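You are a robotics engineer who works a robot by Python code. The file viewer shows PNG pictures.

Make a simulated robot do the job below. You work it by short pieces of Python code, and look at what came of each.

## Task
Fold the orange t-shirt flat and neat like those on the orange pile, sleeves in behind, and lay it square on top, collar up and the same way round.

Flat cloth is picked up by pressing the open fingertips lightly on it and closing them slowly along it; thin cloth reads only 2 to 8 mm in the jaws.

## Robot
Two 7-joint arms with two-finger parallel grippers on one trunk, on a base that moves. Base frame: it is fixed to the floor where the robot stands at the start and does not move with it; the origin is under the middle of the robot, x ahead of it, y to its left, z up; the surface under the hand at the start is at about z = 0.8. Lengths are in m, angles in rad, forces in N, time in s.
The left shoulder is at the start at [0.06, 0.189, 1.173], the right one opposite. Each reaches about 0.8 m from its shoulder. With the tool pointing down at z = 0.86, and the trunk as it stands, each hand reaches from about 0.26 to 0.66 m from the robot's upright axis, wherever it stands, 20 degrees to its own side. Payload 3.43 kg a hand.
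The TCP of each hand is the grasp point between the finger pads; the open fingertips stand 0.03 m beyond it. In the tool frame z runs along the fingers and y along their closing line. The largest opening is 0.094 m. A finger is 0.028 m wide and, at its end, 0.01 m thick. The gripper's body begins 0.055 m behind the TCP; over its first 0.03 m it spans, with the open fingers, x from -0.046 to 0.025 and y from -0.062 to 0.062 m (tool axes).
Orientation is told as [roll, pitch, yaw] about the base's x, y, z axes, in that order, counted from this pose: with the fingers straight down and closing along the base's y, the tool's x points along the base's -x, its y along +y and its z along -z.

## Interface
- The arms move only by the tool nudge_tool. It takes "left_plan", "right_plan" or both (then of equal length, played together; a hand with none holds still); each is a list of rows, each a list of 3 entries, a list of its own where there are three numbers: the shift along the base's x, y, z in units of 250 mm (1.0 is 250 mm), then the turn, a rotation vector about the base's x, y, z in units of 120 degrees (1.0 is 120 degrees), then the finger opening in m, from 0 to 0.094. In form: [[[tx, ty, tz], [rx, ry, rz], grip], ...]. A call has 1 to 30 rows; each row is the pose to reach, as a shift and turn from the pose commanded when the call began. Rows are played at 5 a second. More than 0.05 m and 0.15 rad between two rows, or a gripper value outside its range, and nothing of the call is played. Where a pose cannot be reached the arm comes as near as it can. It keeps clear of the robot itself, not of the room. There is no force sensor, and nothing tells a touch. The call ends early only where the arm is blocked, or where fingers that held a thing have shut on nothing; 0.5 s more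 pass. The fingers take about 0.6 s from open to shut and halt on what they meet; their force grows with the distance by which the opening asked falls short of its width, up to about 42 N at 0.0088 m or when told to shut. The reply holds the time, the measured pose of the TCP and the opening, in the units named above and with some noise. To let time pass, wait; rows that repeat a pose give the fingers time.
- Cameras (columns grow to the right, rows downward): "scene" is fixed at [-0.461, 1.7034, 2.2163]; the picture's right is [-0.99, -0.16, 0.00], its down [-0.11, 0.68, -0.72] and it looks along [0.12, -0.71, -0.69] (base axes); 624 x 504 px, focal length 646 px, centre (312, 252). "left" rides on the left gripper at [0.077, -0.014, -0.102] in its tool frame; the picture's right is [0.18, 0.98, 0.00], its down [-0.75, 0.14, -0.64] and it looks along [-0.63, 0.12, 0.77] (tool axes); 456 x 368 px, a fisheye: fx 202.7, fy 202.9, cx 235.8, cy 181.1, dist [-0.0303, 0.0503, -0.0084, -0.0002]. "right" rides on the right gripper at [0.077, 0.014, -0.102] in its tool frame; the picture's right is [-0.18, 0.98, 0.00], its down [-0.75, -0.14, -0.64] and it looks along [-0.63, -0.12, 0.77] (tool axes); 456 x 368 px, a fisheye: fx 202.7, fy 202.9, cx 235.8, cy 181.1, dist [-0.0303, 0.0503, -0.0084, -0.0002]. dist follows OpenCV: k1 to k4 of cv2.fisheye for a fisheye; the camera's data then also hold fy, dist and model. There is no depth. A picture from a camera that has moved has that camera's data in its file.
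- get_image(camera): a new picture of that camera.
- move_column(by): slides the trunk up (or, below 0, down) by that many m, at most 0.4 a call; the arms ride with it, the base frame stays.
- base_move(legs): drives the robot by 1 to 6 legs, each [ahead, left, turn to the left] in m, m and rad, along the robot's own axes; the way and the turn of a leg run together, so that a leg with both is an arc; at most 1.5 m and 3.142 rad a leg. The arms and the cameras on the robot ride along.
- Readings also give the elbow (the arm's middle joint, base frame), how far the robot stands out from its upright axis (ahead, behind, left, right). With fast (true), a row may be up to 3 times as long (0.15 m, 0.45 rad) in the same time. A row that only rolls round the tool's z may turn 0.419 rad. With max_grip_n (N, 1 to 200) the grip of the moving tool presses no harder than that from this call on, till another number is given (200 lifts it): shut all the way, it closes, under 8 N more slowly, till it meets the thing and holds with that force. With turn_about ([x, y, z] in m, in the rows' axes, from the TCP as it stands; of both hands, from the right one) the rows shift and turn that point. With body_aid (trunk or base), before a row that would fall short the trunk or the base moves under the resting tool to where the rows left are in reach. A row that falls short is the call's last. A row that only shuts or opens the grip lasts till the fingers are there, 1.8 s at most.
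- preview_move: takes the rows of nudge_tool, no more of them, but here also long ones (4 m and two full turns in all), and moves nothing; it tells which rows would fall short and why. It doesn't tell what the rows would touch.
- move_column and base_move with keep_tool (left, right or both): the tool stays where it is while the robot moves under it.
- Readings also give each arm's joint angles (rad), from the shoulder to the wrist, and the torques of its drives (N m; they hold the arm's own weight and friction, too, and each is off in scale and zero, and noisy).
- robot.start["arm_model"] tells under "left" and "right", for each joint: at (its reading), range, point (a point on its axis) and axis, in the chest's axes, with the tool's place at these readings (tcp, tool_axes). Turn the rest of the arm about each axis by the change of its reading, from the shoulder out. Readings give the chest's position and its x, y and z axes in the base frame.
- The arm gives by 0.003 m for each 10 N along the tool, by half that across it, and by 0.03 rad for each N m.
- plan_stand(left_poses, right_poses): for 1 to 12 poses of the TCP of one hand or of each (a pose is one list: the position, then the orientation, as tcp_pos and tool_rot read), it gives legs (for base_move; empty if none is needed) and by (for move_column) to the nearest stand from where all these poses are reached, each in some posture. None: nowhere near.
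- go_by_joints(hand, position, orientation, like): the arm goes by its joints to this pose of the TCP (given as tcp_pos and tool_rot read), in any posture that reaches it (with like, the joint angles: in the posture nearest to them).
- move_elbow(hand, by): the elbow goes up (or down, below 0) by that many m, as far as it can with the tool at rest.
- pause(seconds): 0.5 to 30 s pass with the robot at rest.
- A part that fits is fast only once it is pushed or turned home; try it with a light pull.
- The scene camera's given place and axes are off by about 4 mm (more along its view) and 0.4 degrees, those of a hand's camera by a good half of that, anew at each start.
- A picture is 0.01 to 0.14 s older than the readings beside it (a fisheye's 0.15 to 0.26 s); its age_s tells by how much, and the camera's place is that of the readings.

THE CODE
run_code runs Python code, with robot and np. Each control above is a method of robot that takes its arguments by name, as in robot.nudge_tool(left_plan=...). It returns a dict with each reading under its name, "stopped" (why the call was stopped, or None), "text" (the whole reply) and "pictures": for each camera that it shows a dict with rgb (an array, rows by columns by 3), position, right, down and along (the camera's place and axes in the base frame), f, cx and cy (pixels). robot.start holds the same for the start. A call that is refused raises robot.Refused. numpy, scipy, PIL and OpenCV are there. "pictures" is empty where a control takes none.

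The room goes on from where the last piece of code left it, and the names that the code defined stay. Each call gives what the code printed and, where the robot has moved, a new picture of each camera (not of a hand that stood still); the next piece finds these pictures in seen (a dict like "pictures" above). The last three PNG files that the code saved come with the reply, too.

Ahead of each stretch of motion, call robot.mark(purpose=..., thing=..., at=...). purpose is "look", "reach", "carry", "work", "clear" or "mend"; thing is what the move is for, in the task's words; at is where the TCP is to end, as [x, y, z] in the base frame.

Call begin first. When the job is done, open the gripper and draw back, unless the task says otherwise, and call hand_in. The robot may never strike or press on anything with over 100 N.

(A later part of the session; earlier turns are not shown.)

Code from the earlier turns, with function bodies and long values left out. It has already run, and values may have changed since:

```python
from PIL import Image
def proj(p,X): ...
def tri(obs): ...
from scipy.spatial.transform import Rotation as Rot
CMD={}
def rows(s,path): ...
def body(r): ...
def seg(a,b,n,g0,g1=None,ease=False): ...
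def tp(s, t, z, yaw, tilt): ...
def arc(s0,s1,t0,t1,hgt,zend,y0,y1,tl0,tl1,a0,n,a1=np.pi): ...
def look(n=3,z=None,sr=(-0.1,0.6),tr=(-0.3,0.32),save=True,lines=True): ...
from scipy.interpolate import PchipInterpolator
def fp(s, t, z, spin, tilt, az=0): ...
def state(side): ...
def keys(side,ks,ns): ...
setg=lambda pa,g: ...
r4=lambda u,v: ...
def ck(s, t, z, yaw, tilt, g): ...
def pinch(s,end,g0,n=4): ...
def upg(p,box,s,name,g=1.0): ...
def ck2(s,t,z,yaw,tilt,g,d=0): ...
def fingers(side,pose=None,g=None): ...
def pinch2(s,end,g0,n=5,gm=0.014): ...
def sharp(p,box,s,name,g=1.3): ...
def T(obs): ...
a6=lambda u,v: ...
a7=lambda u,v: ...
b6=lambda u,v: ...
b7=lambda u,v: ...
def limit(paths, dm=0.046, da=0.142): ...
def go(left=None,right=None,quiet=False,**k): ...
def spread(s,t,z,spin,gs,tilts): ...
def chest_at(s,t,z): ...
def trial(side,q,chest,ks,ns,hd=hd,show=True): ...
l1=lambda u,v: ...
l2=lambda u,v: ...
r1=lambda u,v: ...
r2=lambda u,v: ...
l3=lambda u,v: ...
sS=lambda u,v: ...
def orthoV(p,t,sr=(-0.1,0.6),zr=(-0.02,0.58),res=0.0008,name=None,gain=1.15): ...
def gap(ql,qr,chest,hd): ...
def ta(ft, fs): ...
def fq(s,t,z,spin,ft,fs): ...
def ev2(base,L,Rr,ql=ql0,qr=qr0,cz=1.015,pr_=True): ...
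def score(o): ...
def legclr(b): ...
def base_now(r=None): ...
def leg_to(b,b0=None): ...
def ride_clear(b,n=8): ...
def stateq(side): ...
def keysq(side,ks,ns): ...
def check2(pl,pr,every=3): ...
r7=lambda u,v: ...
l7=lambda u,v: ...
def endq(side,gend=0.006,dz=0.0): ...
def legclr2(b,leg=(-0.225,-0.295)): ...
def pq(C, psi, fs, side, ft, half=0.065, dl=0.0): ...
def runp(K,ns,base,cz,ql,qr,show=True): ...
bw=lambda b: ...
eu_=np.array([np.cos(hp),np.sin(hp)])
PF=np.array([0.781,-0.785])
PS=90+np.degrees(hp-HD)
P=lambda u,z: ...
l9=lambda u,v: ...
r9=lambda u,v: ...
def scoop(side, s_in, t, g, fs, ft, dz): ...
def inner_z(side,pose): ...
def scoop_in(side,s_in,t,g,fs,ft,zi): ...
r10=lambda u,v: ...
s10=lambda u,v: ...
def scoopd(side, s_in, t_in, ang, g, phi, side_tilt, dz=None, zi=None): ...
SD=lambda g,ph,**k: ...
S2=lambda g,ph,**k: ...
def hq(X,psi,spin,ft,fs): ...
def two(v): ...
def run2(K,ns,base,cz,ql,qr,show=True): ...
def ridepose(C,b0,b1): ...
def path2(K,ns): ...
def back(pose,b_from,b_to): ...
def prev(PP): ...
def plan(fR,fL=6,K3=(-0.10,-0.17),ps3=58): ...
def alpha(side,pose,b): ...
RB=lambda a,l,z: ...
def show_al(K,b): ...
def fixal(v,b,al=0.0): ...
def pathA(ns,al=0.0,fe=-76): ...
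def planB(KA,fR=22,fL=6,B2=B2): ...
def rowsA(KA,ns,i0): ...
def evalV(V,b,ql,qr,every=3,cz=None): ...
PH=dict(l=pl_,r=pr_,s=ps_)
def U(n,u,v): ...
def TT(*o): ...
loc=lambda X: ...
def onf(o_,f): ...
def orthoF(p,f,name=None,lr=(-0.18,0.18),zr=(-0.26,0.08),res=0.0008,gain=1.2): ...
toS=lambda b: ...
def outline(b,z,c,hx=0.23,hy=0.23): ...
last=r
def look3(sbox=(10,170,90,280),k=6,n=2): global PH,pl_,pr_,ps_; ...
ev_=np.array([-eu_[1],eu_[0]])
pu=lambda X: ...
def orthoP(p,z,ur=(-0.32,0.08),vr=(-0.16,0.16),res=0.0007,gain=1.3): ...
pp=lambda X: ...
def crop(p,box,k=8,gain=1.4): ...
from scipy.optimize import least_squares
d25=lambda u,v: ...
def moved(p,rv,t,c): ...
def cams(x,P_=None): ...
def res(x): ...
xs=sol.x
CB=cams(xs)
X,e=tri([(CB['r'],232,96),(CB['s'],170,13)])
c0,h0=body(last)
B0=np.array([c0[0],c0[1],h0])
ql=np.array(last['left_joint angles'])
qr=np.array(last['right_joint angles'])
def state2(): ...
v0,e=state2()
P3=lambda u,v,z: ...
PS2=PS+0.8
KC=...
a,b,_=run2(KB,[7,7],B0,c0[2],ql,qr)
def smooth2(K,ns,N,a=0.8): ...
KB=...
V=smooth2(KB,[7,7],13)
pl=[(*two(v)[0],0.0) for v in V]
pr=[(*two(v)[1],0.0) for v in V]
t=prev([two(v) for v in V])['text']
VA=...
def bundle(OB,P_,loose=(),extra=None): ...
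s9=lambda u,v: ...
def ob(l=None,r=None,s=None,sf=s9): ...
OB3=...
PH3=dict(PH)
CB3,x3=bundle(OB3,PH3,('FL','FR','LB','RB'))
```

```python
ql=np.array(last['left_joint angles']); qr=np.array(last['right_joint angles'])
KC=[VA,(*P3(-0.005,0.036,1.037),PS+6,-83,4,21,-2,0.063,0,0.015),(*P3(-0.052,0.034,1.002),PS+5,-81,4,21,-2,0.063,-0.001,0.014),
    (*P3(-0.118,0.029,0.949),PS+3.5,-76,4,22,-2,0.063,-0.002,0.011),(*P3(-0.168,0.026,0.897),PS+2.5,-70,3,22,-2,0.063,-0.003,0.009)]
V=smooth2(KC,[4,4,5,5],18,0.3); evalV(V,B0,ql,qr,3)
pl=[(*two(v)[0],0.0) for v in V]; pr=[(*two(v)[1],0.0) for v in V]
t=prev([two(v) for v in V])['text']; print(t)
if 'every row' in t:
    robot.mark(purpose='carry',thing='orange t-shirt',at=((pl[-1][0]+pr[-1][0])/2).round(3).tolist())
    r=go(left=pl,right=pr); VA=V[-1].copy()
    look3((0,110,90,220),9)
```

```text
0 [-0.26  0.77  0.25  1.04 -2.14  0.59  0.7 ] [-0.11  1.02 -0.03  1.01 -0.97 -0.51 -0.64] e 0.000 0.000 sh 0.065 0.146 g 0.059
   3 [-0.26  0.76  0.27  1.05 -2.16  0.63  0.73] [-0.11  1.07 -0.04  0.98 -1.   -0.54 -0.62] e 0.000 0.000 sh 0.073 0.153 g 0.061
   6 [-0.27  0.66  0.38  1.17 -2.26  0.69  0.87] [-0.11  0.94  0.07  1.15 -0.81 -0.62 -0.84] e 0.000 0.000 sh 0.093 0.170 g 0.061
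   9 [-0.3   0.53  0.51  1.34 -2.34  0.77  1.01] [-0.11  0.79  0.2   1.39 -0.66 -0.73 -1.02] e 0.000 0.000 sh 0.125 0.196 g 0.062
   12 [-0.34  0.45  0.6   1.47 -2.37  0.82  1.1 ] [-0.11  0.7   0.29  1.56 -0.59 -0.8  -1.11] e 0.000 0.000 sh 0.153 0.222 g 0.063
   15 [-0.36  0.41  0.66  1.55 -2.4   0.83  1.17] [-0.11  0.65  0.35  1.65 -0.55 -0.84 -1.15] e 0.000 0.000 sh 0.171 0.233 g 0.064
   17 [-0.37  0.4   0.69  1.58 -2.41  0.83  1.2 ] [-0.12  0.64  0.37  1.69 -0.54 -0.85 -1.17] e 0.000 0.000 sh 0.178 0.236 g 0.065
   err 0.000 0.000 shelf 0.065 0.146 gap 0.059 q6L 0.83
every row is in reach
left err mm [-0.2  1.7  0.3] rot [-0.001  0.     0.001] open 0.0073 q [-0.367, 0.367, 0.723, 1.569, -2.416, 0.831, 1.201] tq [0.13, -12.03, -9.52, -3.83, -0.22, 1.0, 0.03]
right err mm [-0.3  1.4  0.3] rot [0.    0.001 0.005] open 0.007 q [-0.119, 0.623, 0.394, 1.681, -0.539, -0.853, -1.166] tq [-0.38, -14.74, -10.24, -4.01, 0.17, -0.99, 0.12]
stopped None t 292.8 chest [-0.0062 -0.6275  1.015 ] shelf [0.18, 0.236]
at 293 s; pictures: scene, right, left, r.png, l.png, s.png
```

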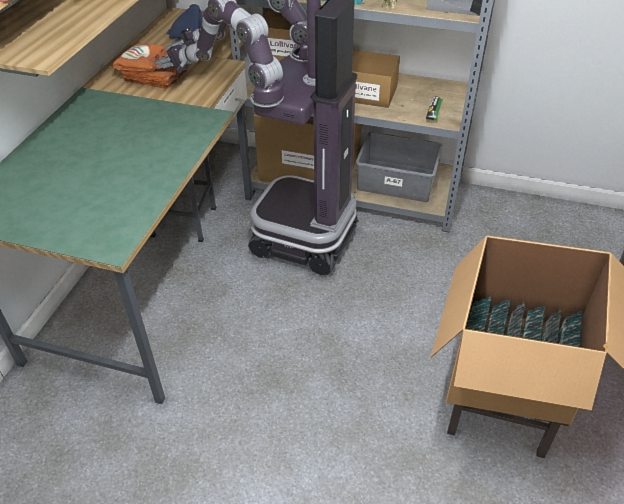

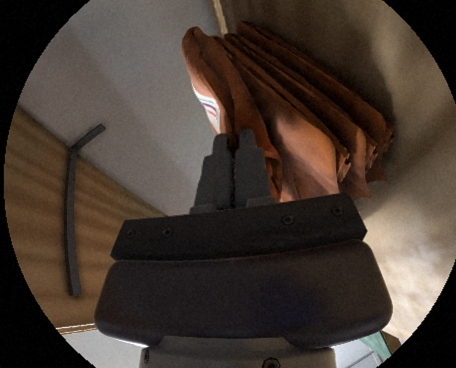

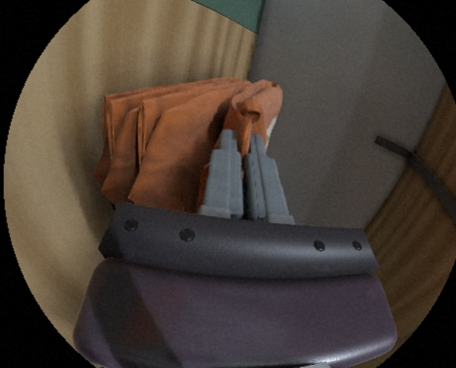

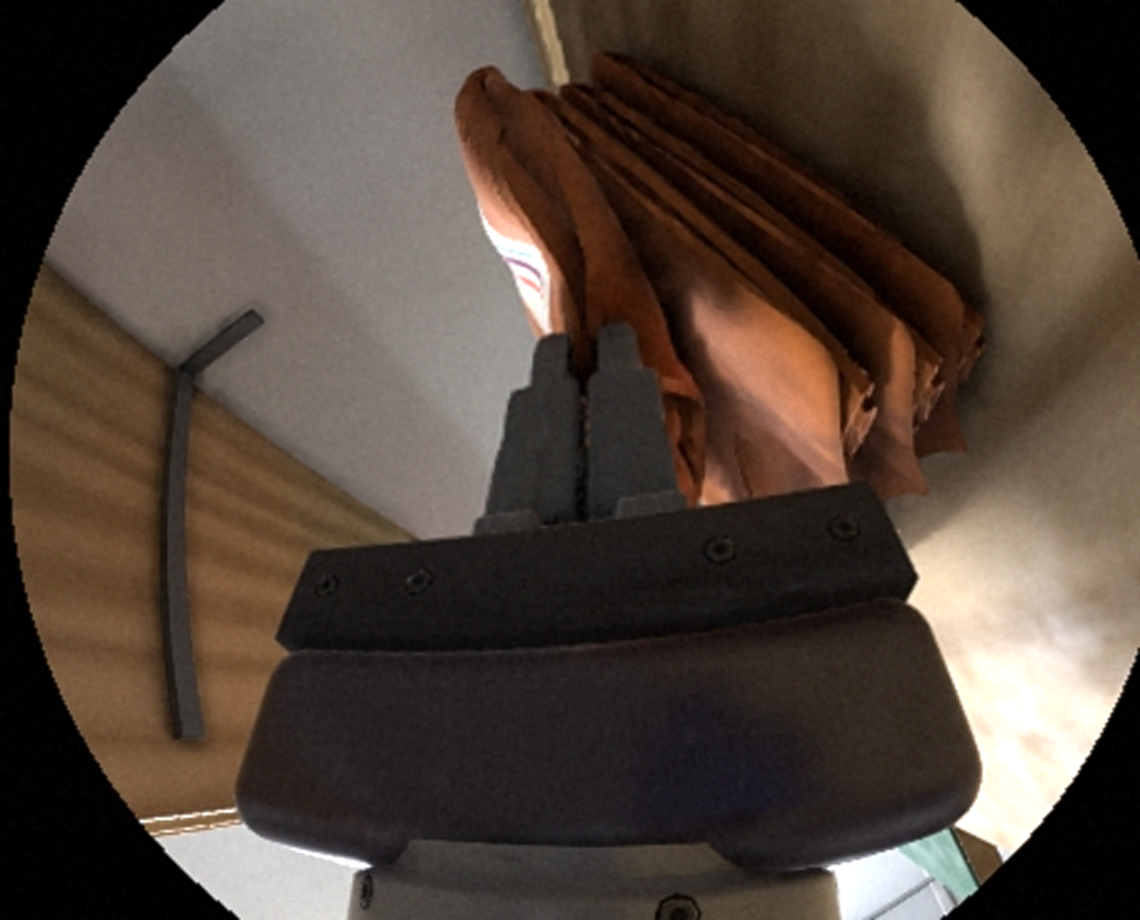

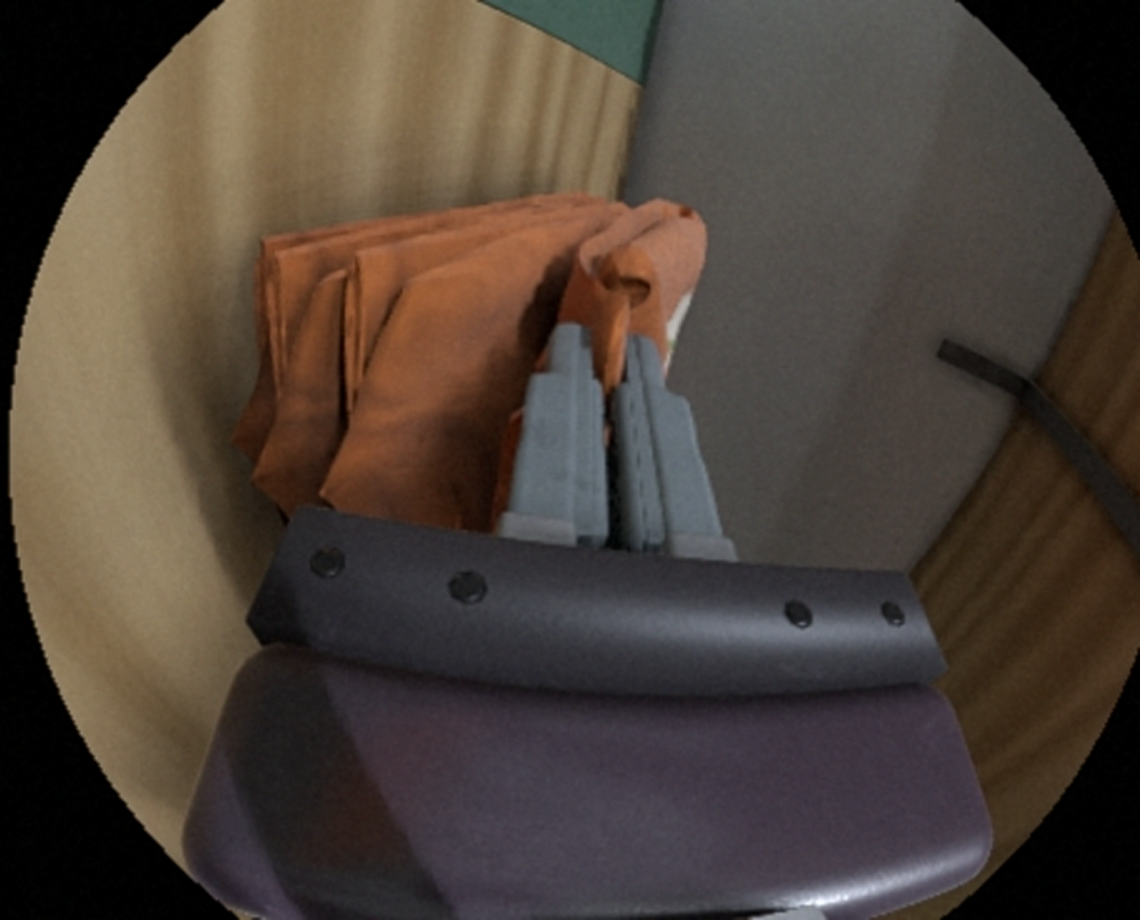

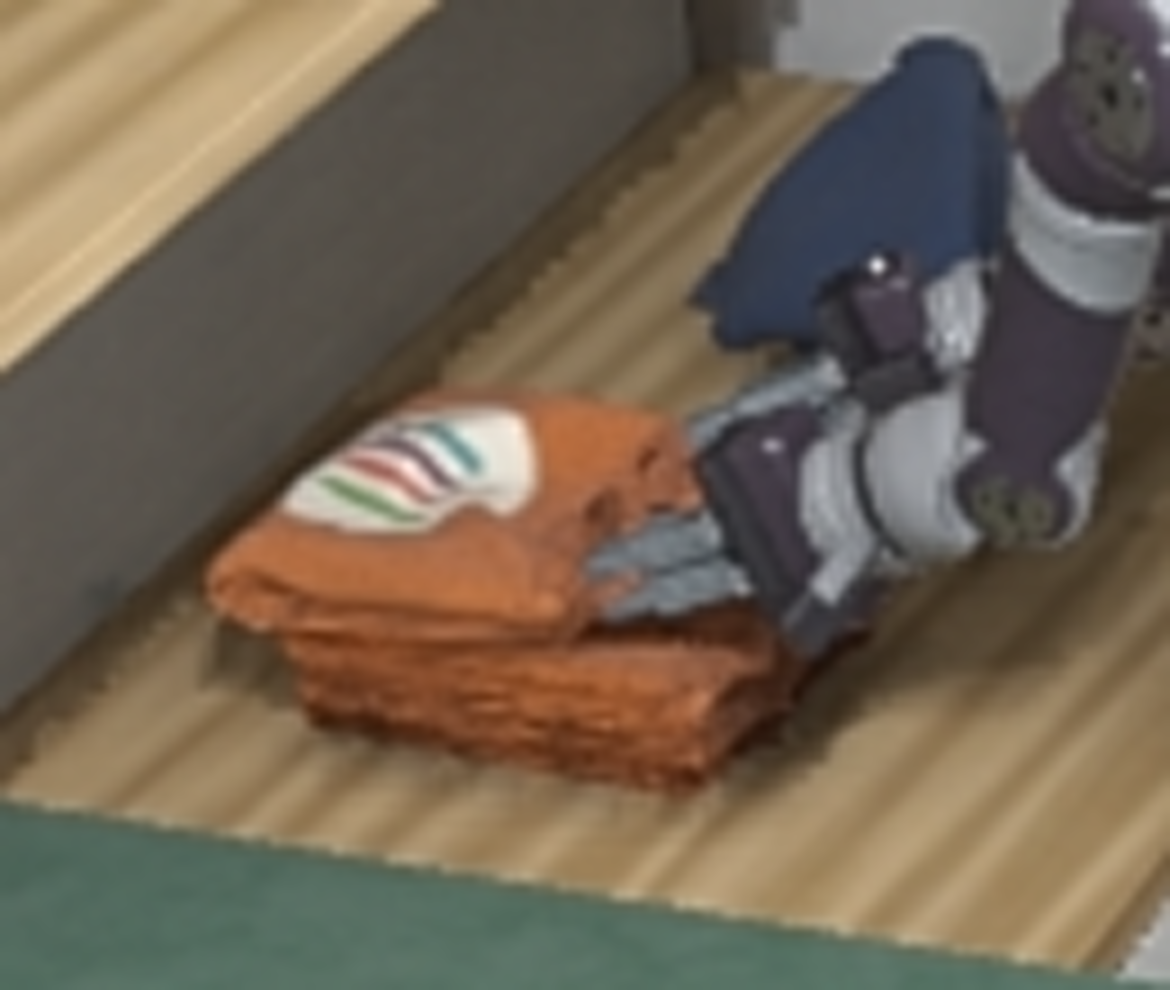

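```python
OB4=dict(pFL=ob((686,212),None,(232,585)),pFR=ob(None,(490,88),(440,398)),FL=ob((622,207),None,(283,630)),FR=ob(None,(540,93),(455,457)),
  neckL=dict(l=d25(322,495),s=(175.5,73.5)),shL=dict(l=d25(408,282),s=(167,76.5)),neckR=dict(r=d25(846,484),s=(184.5,62)),bl=ob((940,350),(258,316)),bc=ob((1032,390),(180,372)),
  curl=ob((632,290),None,(550,605)))
PH4=dict(PH); CB4,x4=bundle(OB4,PH4,('pFL','pFR','FL','FR','shL','curl'))
Image.fromarray(np.hstack([orthoP(CB3['s'],0.858),orthoP(CB4['s'],0.885),orthoP(CB4['s'],0.895)])).save('o.png')
for s in ('left','right'): print(pu(CMD[s][0]+0.03*CMD[s][1][:,2]))
```

```text
cost 4.5 56 [-0.33  1.13 -0.17] [-0.003   0.     -0.0042] [ 0.15 -1.11 -0.26] [ 0.0012 -0.0007  0.004 ] [0.0077 0.0028 0.0003]
   pFL [0.0058 0.1284 0.8854]
   pFR [ 0.0027 -0.0679  0.8751]
   FL [-0.0101  0.1214  0.8534]
   FR [-0.0068 -0.0578  0.8528]
   neckL [-0.2393  0.0659  0.8489]
   shL [-0.2289  0.1244  0.8703]
   neckR [-0.234  -0.0341  0.8518]
   bl [0.1599 0.0777 1.1304]
   bc [0.1729 0.0812 1.2525]
   curl [-0.1583  0.1148  0.8992]
[-0.1722  0.0889  0.9015]
[-0.1638 -0.0369  0.8925]
at 293 s; pictures: o.png
```

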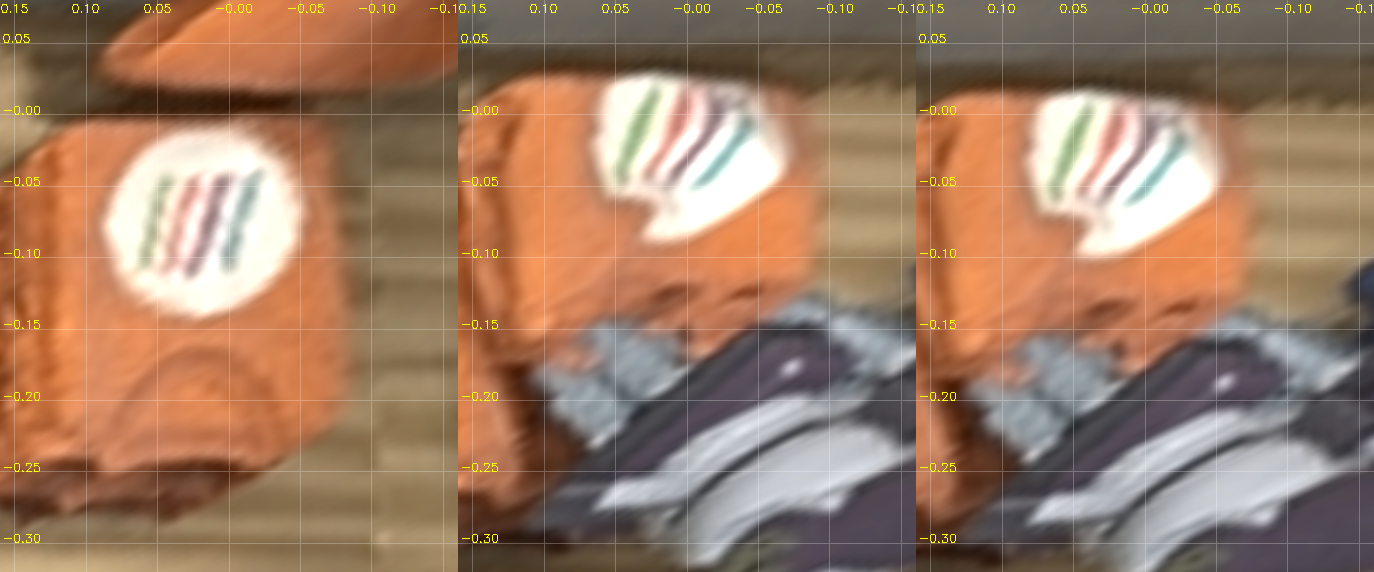

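```python
ql=np.array(last['left_joint angles']); qr=np.array(last['right_joint angles'])
KD=[VA,(*P3(-0.184,0.025,0.891),PS+2.5,-70,2,22,-2,0.065,-0.003,0.009),(*P3(-0.197,0.024,0.879),PS+2.5,-70,1,22,-2,0.066,-0.003,0.009)]
V=smooth2(KD,[3,3],6,0.3); evalV(V,B0,ql,qr,3)
pl=[(*two(v)[0],0.0) for v in V]; pr=[(*two(v)[1],0.0) for v in V]
t=prev([two(v) for v in V])['text']; print(t)
if 'every row' in t:
    robot.mark(purpose='carry',thing='orange t-shirt',at=((pl[-1][0]+pr[-1][0])/2).round(3).tolist())
    r=go(left=pl,right=pr); VA=V[-1].copy()
    look3((0,110,90,220),9)
```

```text
0 [-0.37  0.37  0.73  1.57 -2.42  0.84  1.21] [-0.11  0.62  0.4   1.69 -0.53 -0.86 -1.18] e 0.000 0.000 sh 0.182 0.238 g 0.066
   3 [-0.38  0.33  0.77  1.62 -2.47  0.88  1.27] [-0.11  0.6   0.44  1.74 -0.52 -0.92 -1.21] e 0.000 0.000 sh 0.192 0.245 g 0.072
   5 [-0.38  0.33  0.8   1.63 -2.49  0.9   1.31] [-0.11  0.6   0.46  1.75 -0.51 -0.95 -1.23] e 0.000 0.000 sh 0.196 0.247 g 0.074
   err 0.000 0.000 shelf 0.182 0.238 gap 0.066 q6L 0.90
every row is in reach
left err mm [0.4 1.3 0.6] rot [-0.002 -0.005  0.001] open 0.0073 q [-0.38, 0.318, 0.808, 1.637, -2.498, 0.911, 1.312] tq [-0.44, -9.93, -7.64, -2.38, -0.04, 0.64, 0.0]
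right err mm [-0.2  1.3  0.1] rot [0.    0.001 0.005] open 0.007 q [-0.106, 0.593, 0.461, 1.758, -0.508, -0.953, -1.234] tq [-0.05, -13.8, -9.5, -3.36, 0.16, -0.93, 0.13]
stopped None t 294.7 chest [-0.0063 -0.6275  1.015 ] shelf [0.196, 0.247]
at 297 s; pictures: scene, right, left, r.png, l.png, s.png
```

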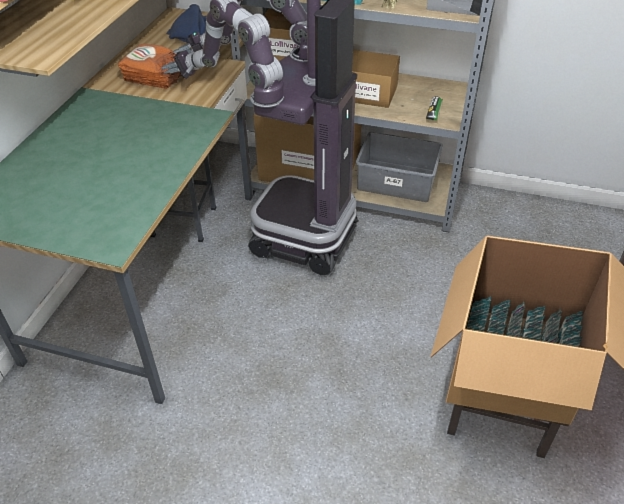

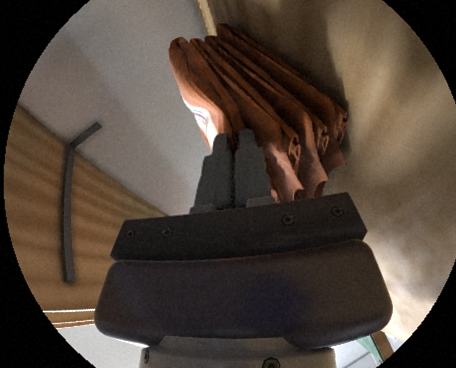

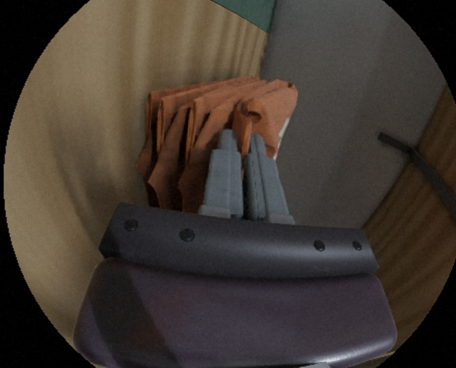

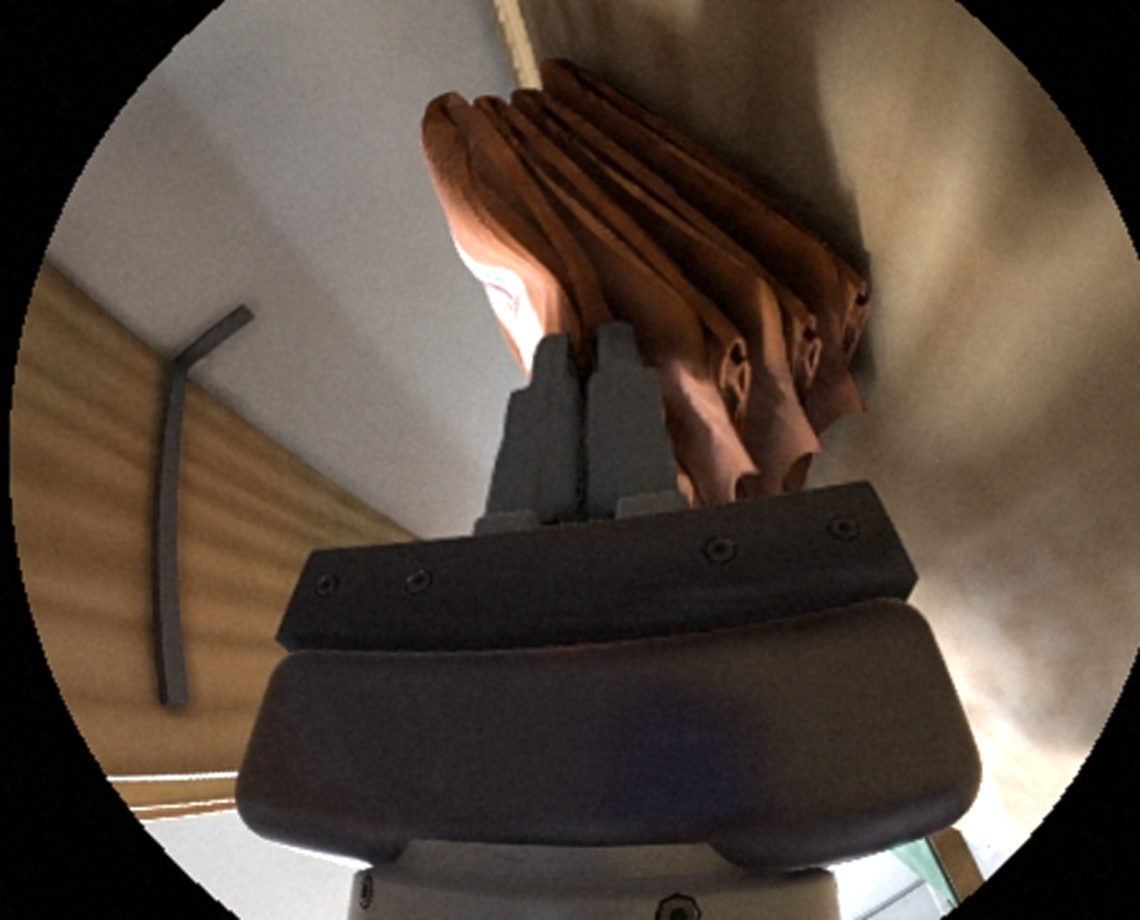

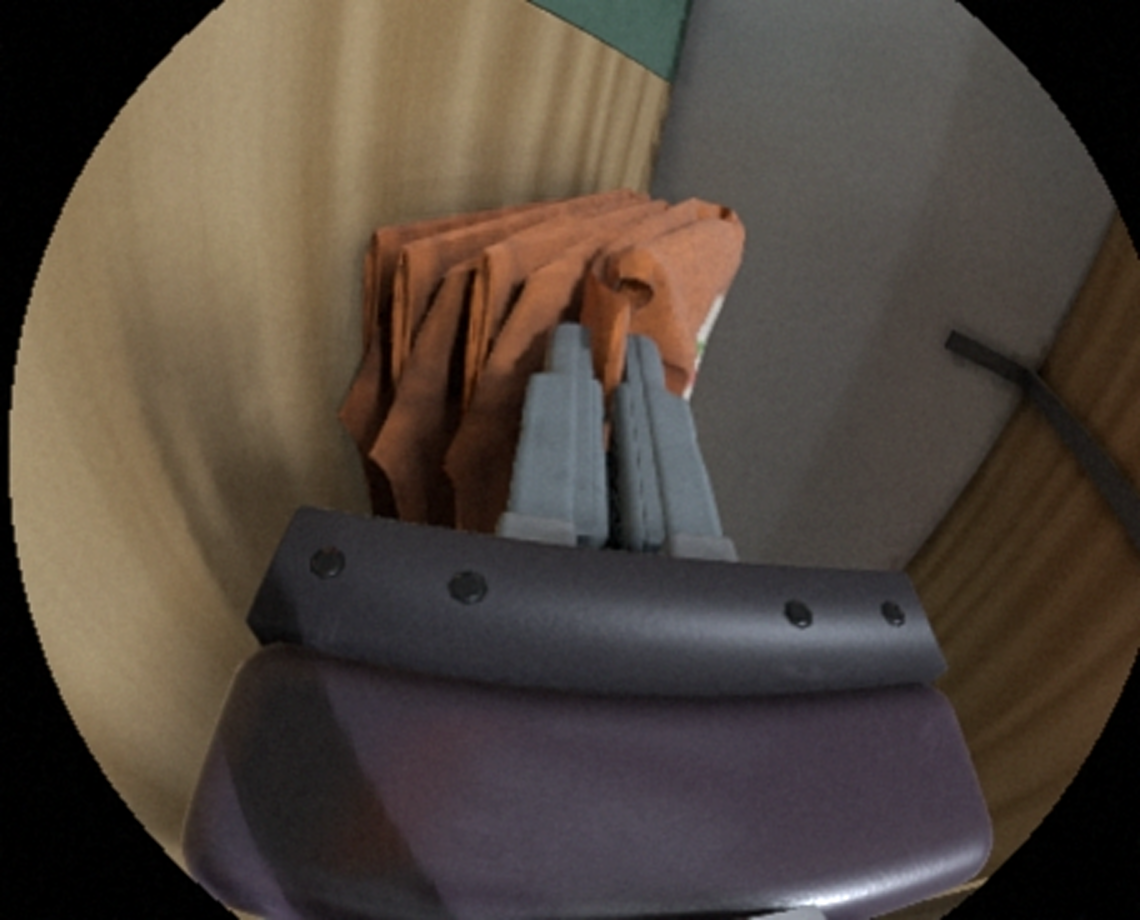

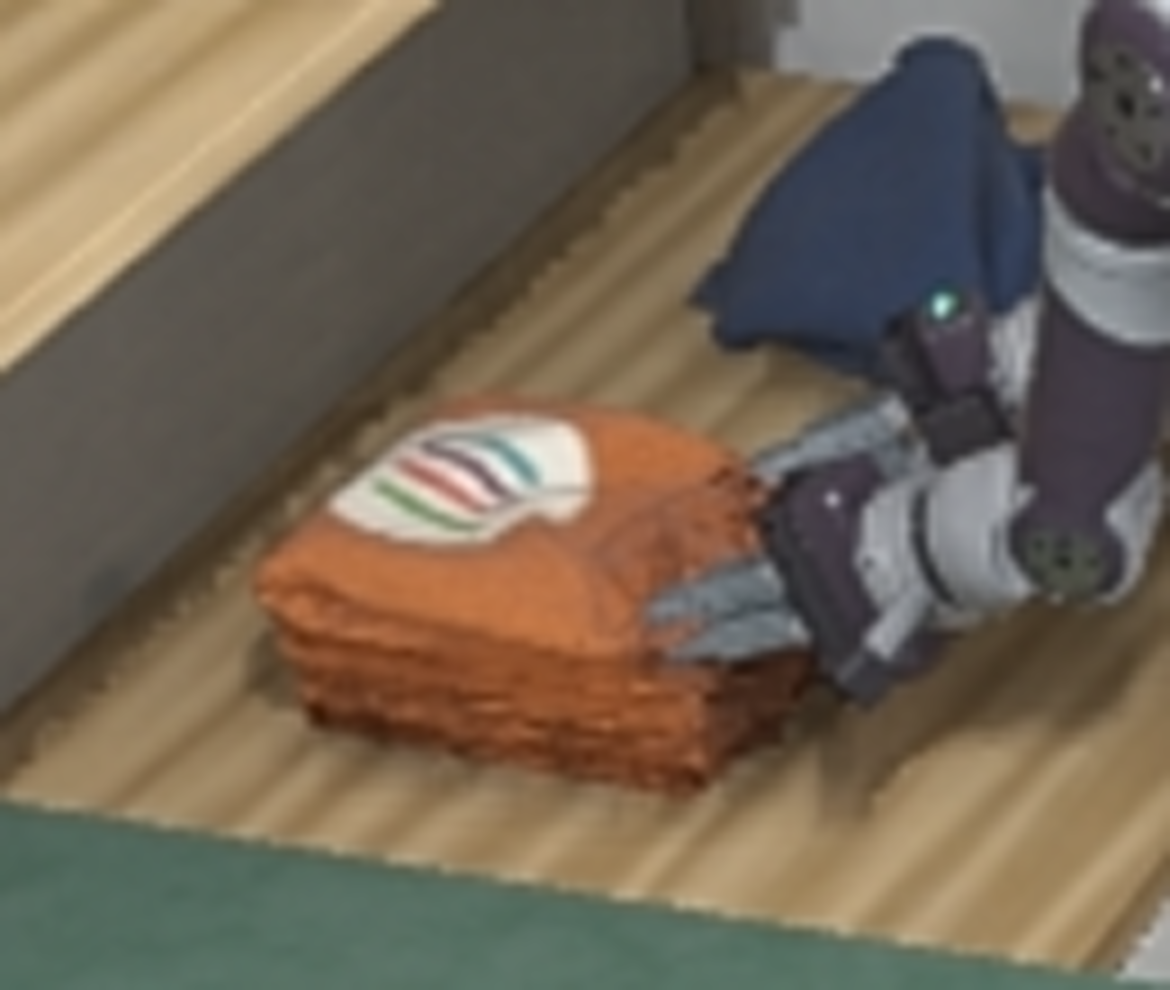

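```python
def relpath(side,steps):
    p0,Q0=CMD[side]; up=Q0[:,1]*np.sign(Q0[2,1]); bk=-Q0[:,2].copy(); bk[2]*=0.5; bk/=np.linalg.norm(bk)
    return [(p0+up*sh+bk*d,Q0,g) for sh,d,g in steps]
steps=[(0.004,0,0.0),(0.008,0,0.016),(0.012,0,0.024),(0.0135,0.002,0.034),(0.0135,0.012,0.034),(0.0135,0.024,0.034),(0.0135,0.034,0.034)]
pl=relpath('left',steps); pr=relpath('right',steps)
full=steps+[(0.0135,0.05,0.034),(0.0135,0.075,0.034)]
check2(relpath('left',full),relpath('right',full),4)
```

```text
left max err 0.0002 min shelf 0.193 at 2/9 qend [-0.51  0.01  1.    1.76 -2.36  0.94  1.27]
right max err 0.0001 min shelf 0.247 at 2/9 qend [-0.    0.4   0.52  1.99 -0.58 -1.05 -1.27]
gap min 0.074 at 0
   0 [-0.38  0.32  0.8   1.63 -2.49  0.89  1.3 ] [-0.11  0.59  0.46  1.75 -0.51 -0.94 -1.23] 0.074
   4 [-0.39  0.27  0.8   1.68 -2.47  0.89  1.29] [-0.09  0.55  0.46  1.79 -0.53 -0.94 -1.22] 0.079
   8 [-0.51  0.01  1.    1.76 -2.36  0.94  1.27] [-0.    0.4   0.52  1.99 -0.58 -1.05 -1.27] 0.103
   8 [-0.51  0.01  1.    1.76 -2.36  0.94  1.27] [-0.    0.4   0.52  1.99 -0.58 -1.05 -1.27] 0.103
rows 9
every row is in reach
at 301 s; pictures: scene
```

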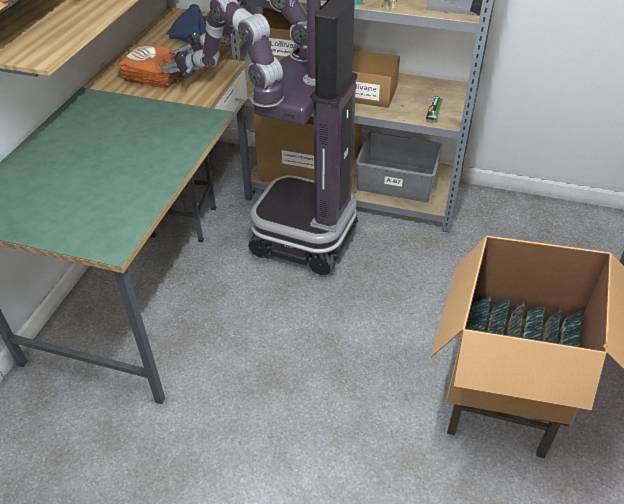

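```python
robot.mark(purpose='clear',thing='orange t-shirt',at=((pl[-1][0]+pr[-1][0])/2).round(3).tolist())
r=go(left=pl,right=pr)
look3((0,110,90,220),9)
```

```text
left err mm [ 0.1  1.8 -0.6] rot [-0.003  0.002  0.003] open 0.034 q [-0.426, 0.15, 0.909, 1.686, -2.433, 0.902, 1.281] tq [0.25, -9.59, -9.28, -3.67, -0.18, 0.99, -0.01]
right err mm [-0.5  0.7  0.3] rot [ 0.002  0.003 -0.002] open 0.034 q [-0.068, 0.515, 0.428, 1.904, -0.534, -0.988, -1.243] tq [-0.31, -12.83, -9.22, -3.4, 0.18, -1.04, 0.11]
stopped None t 303.5 chest [-0.0064 -0.6275  1.0144] shelf [0.218, 0.263]
at 304 s; pictures: scene, right, left, r.png, l.png, s.png
```

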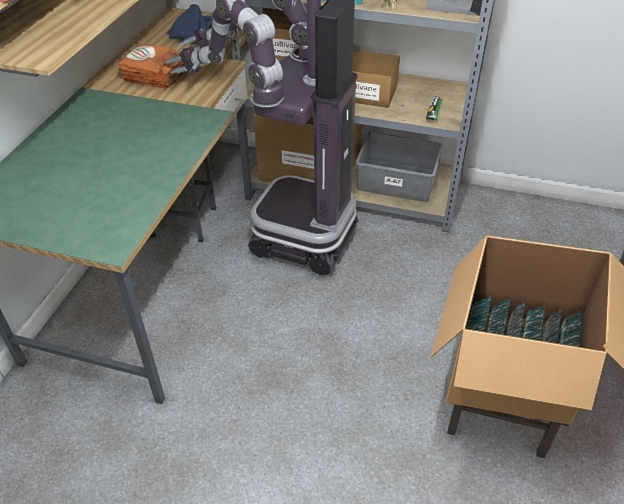

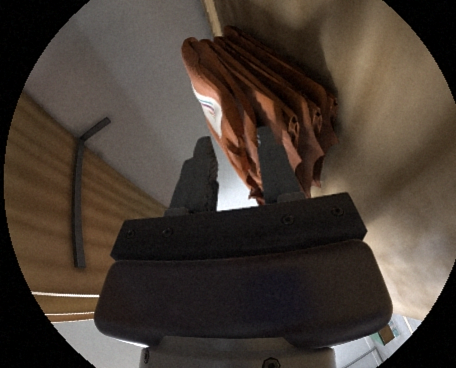

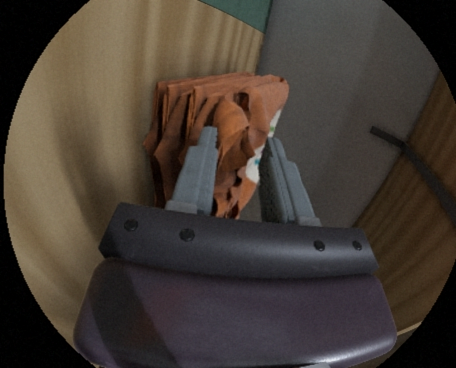

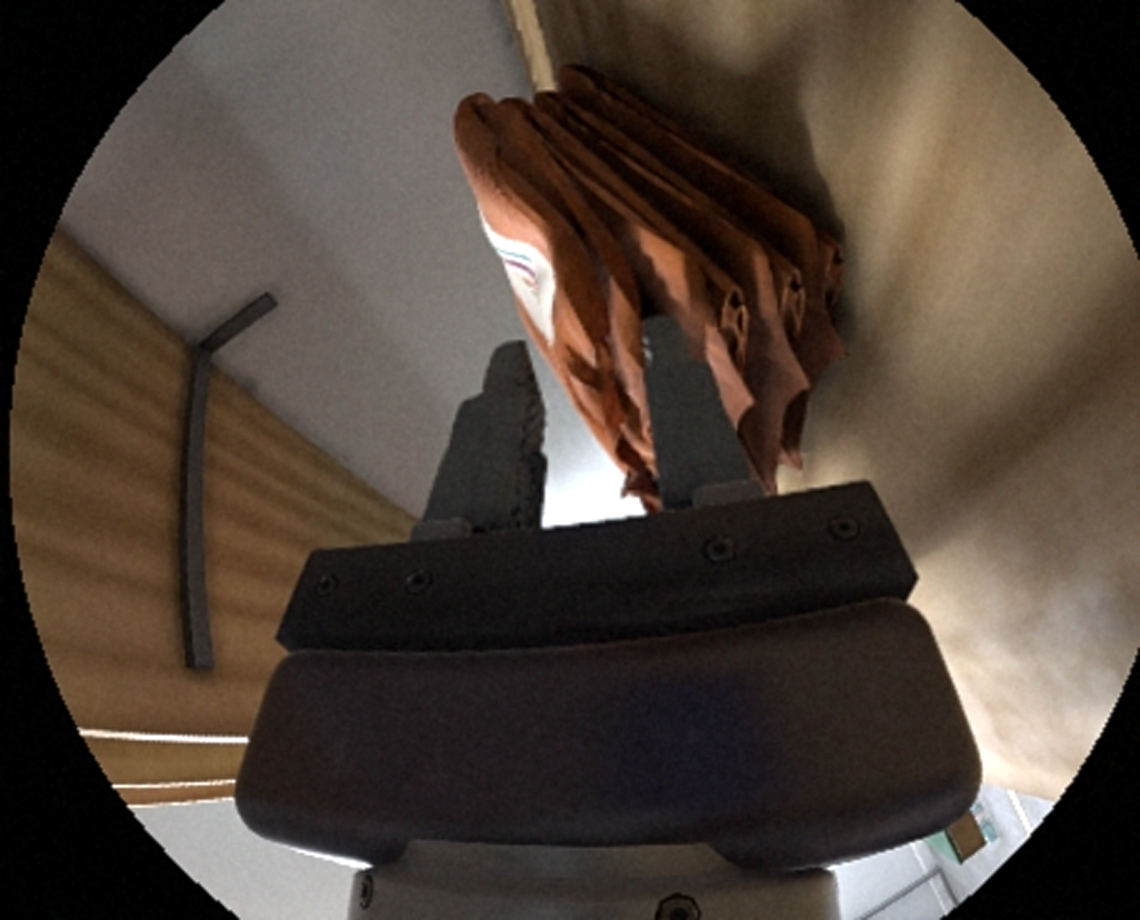

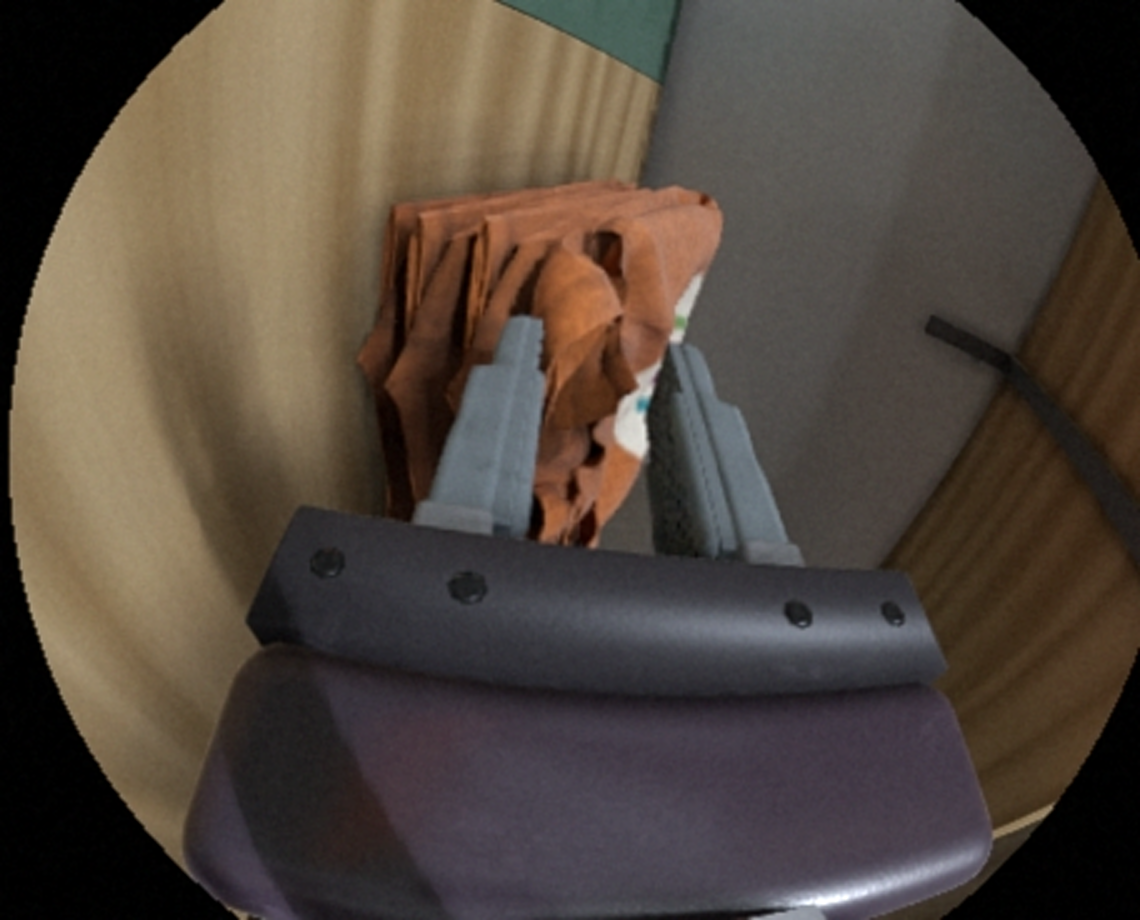

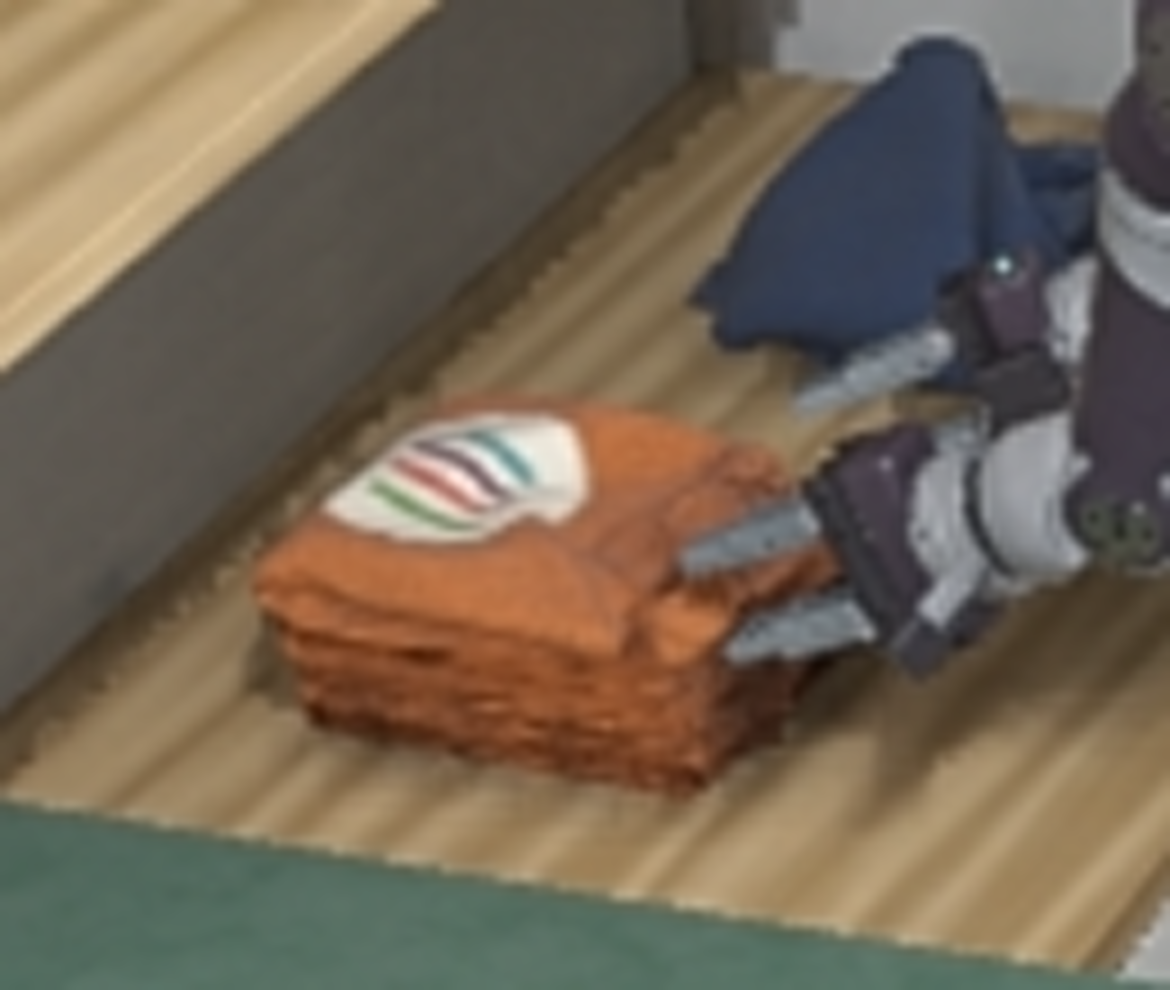

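```python
ql=np.array(last['left_joint angles']); qr=np.array(last['right_joint angles'])
v0,e=state2(); print(v0.round(3),e,pu(v0[:3]))
KE=[v0,(*P3(-0.268,0.02,0.908),PS+2.5,-66,0,21,-2,0.08,-0.003,0.009),(*P3(-0.285,0.02,0.945),PS+2.5,-56,-3,18,-2,0.092,-0.003,0.007),(*P3(-0.26,0.02,1.0),PS+2.5,-42,-6,14,-2,0.10,-0.003,0.005)]
V=smooth2(KE,[3,3,4],10,0.3); evalV(V,B0,ql,qr,2)
pl=[(*two(v)[0],0.034) for v in V]; pr=[(*two(v)[1],0.034) for v in V]
print(robot.preview_move(left_plan=rows('left',pl),right_plan=rows('right',pr))['text'])
def fakecam(side,pose):
    p0,Q0=CMD[side]; c=PH[side[0]]; p,Q=pose[:2]; R_=Q@Q0.T; q=dict(c); q['position']=p+R_@(np.array(c['position'])-p0)
    for k in ('right','down','along'): q[k]=R_@np.array(c[k])
    return q
cor=np.array([P3(u,v,0.885) for u,v in ((0,0.125),(0,-0.07),(-0.23,-0.08),(-0.23,0.115))])
print(proj(fakecam('left',pl[-1]),cor).round(),proj(fakecam('right',pr[-1]),cor).round())
```

```text
[ 5.6100e-01 -7.3800e-01  8.9700e-01  9.4628e+01 -7.0000e+01  1.0000e+00
  2.2000e+01 -2.0000e+00  7.2000e-02 -6.0000e-03  1.0000e-02] 1.0044985102023066e-08 [-0.2241  0.0155  0.8975]
   0 [-0.44  0.12  0.92  1.73 -2.43  0.91  1.29] [-0.06  0.49  0.44  1.95 -0.53 -1.01 -1.26] e 0.000 0.000 sh 0.223 0.268 g 0.090
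   2 [-0.44  0.    0.91  1.85 -2.42  0.86  1.28] [-0.06  0.39  0.45  2.06 -0.53 -0.97 -1.25] e 0.000 0.000 sh 0.219 0.263 g 0.100
   4 [-0.39 -0.13  0.81  1.96 -2.39  0.63  1.19] [-0.06  0.26  0.36  2.14 -0.6  -0.74 -1.11] e 0.000 0.000 sh 0.192 0.240 g 0.119
   6 [-0.31 -0.12  0.57  2.03 -2.2   0.34  0.91] [-0.07  0.22  0.18  2.14 -0.88 -0.44 -0.74] e 0.000 0.000 sh 0.150 0.207 g 0.132
   8 [-0.24  0.21 -0.08  2.23 -1.48  0.16  0.15] [-0.09  0.34 -0.11  2.12 -1.64 -0.29  0.08] e 0.000 0.000 sh 0.108 0.176 g 0.139
   9 [-0.21  0.28 -0.22  2.21 -0.73  0.19 -0.62] [-0.09  0.38 -0.19  2.06 -2.09 -0.31  0.55] e 0.000 0.000 sh 0.089 0.164 g 0.140
   err 0.000 0.000 shelf 0.089 0.164 gap 0.090 q6L 0.91
every row is in reach
[[297.  84.]
 [269. 159.]
 [186. 200.]
 [194.  96.]] [[199. 137.]
 [168.  66.]
 [280.  75.]
 [283. 174.]]
at 304 s; pictures: scene
```

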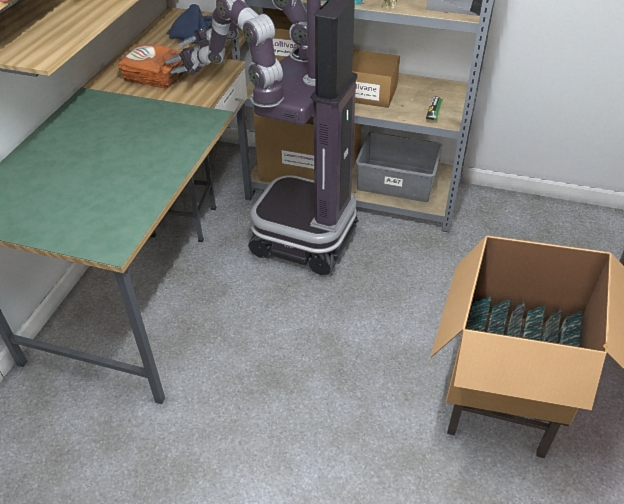

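```python
KE=[v0,(*P3(-0.268,0.02,0.908),PS+2.5,-67,1,21,-2,0.08,-0.003,0.009),(*P3(-0.285,0.02,0.945),PS+2.5,-62,0,20,-2,0.09,-0.003,0.007),(*P3(-0.265,0.02,0.995),PS+2.5,-56,0,18,-2,0.098,-0.003,0.005)]
V=smooth2(KE,[3,3,3],9,0.3); evalV(V,B0,ql,qr,2)
pl=[(*two(v)[0],0.034) for v in V]; pr=[(*two(v)[1],0.034) for v in V]
t=robot.preview_move(left_plan=rows('left',pl),right_plan=rows('right',pr))['text']; print(t)
if 'every row' in t:
    robot.mark(purpose='clear',thing='orange t-shirt',at=((pl[-1][0]+pr[-1][0])/2).round(3).tolist())
    r=go(left=pl,right=pr); VA=V[-1].copy()
    look3((0,110,90,220),9,5)
```

```text
0 [-0.44  0.12  0.92  1.73 -2.43  0.91  1.28] [-0.07  0.49  0.44  1.95 -0.53 -1.01 -1.26] e 0.000 0.000 sh 0.223 0.268 g 0.090
   2 [-0.46  0.01  0.92  1.84 -2.4   0.88  1.28] [-0.06  0.39  0.46  2.06 -0.52 -0.99 -1.26] e 0.000 0.000 sh 0.221 0.264 g 0.099
   4 [-0.44 -0.11  0.84  1.95 -2.35  0.75  1.2 ] [-0.05  0.27  0.4   2.14 -0.58 -0.86 -1.17] e 0.000 0.000 sh 0.199 0.246 g 0.115
   6 [-0.4  -0.15  0.69  2.   -2.22  0.58  1.  ] [-0.04  0.2   0.28  2.16 -0.72 -0.65 -0.98] e 0.000 0.000 sh 0.162 0.217 g 0.126
   8 [-0.35 -0.08  0.49  2.   -1.99  0.43  0.72] [-0.05  0.21  0.15  2.11 -0.96 -0.47 -0.68] e 0.000 0.000 sh 0.122 0.188 g 0.133
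   8 [-0.35 -0.08  0.49  2.   -1.99  0.43  0.72] [-0.05  0.21  0.15  2.11 -0.96 -0.47 -0.68] e 0.000 0.000 sh 0.122 0.188 g 0.133
   err 0.000 0.000 shelf 0.122 0.188 gap 0.090 q6L 0.91
every row is in reach
left err mm [-0.1  1.1 -0.1] rot [-0.004  0.004 -0.   ] open 0.034 q [-0.342, -0.115, 0.536, 1.977, -1.984, 0.421, 0.712] tq [-0.35, -7.68, -8.25, -4.79, -0.35, 0.74, 0.05]
right err mm [-0.1  0.8  0.3] rot [0.003 0.    0.002] open 0.034 q [-0.047, 0.202, 0.164, 2.1, -0.958, -0.475, -0.679] tq [0.11, -9.69, -8.53, -4.81, 0.35, -0.79, 0.04]
stopped None t 306.2 chest [-0.007  -0.6272  1.0169] shelf [0.121, 0.186]
at 306 s; pictures: scene, right, left, r.png, l.png, s.png
```

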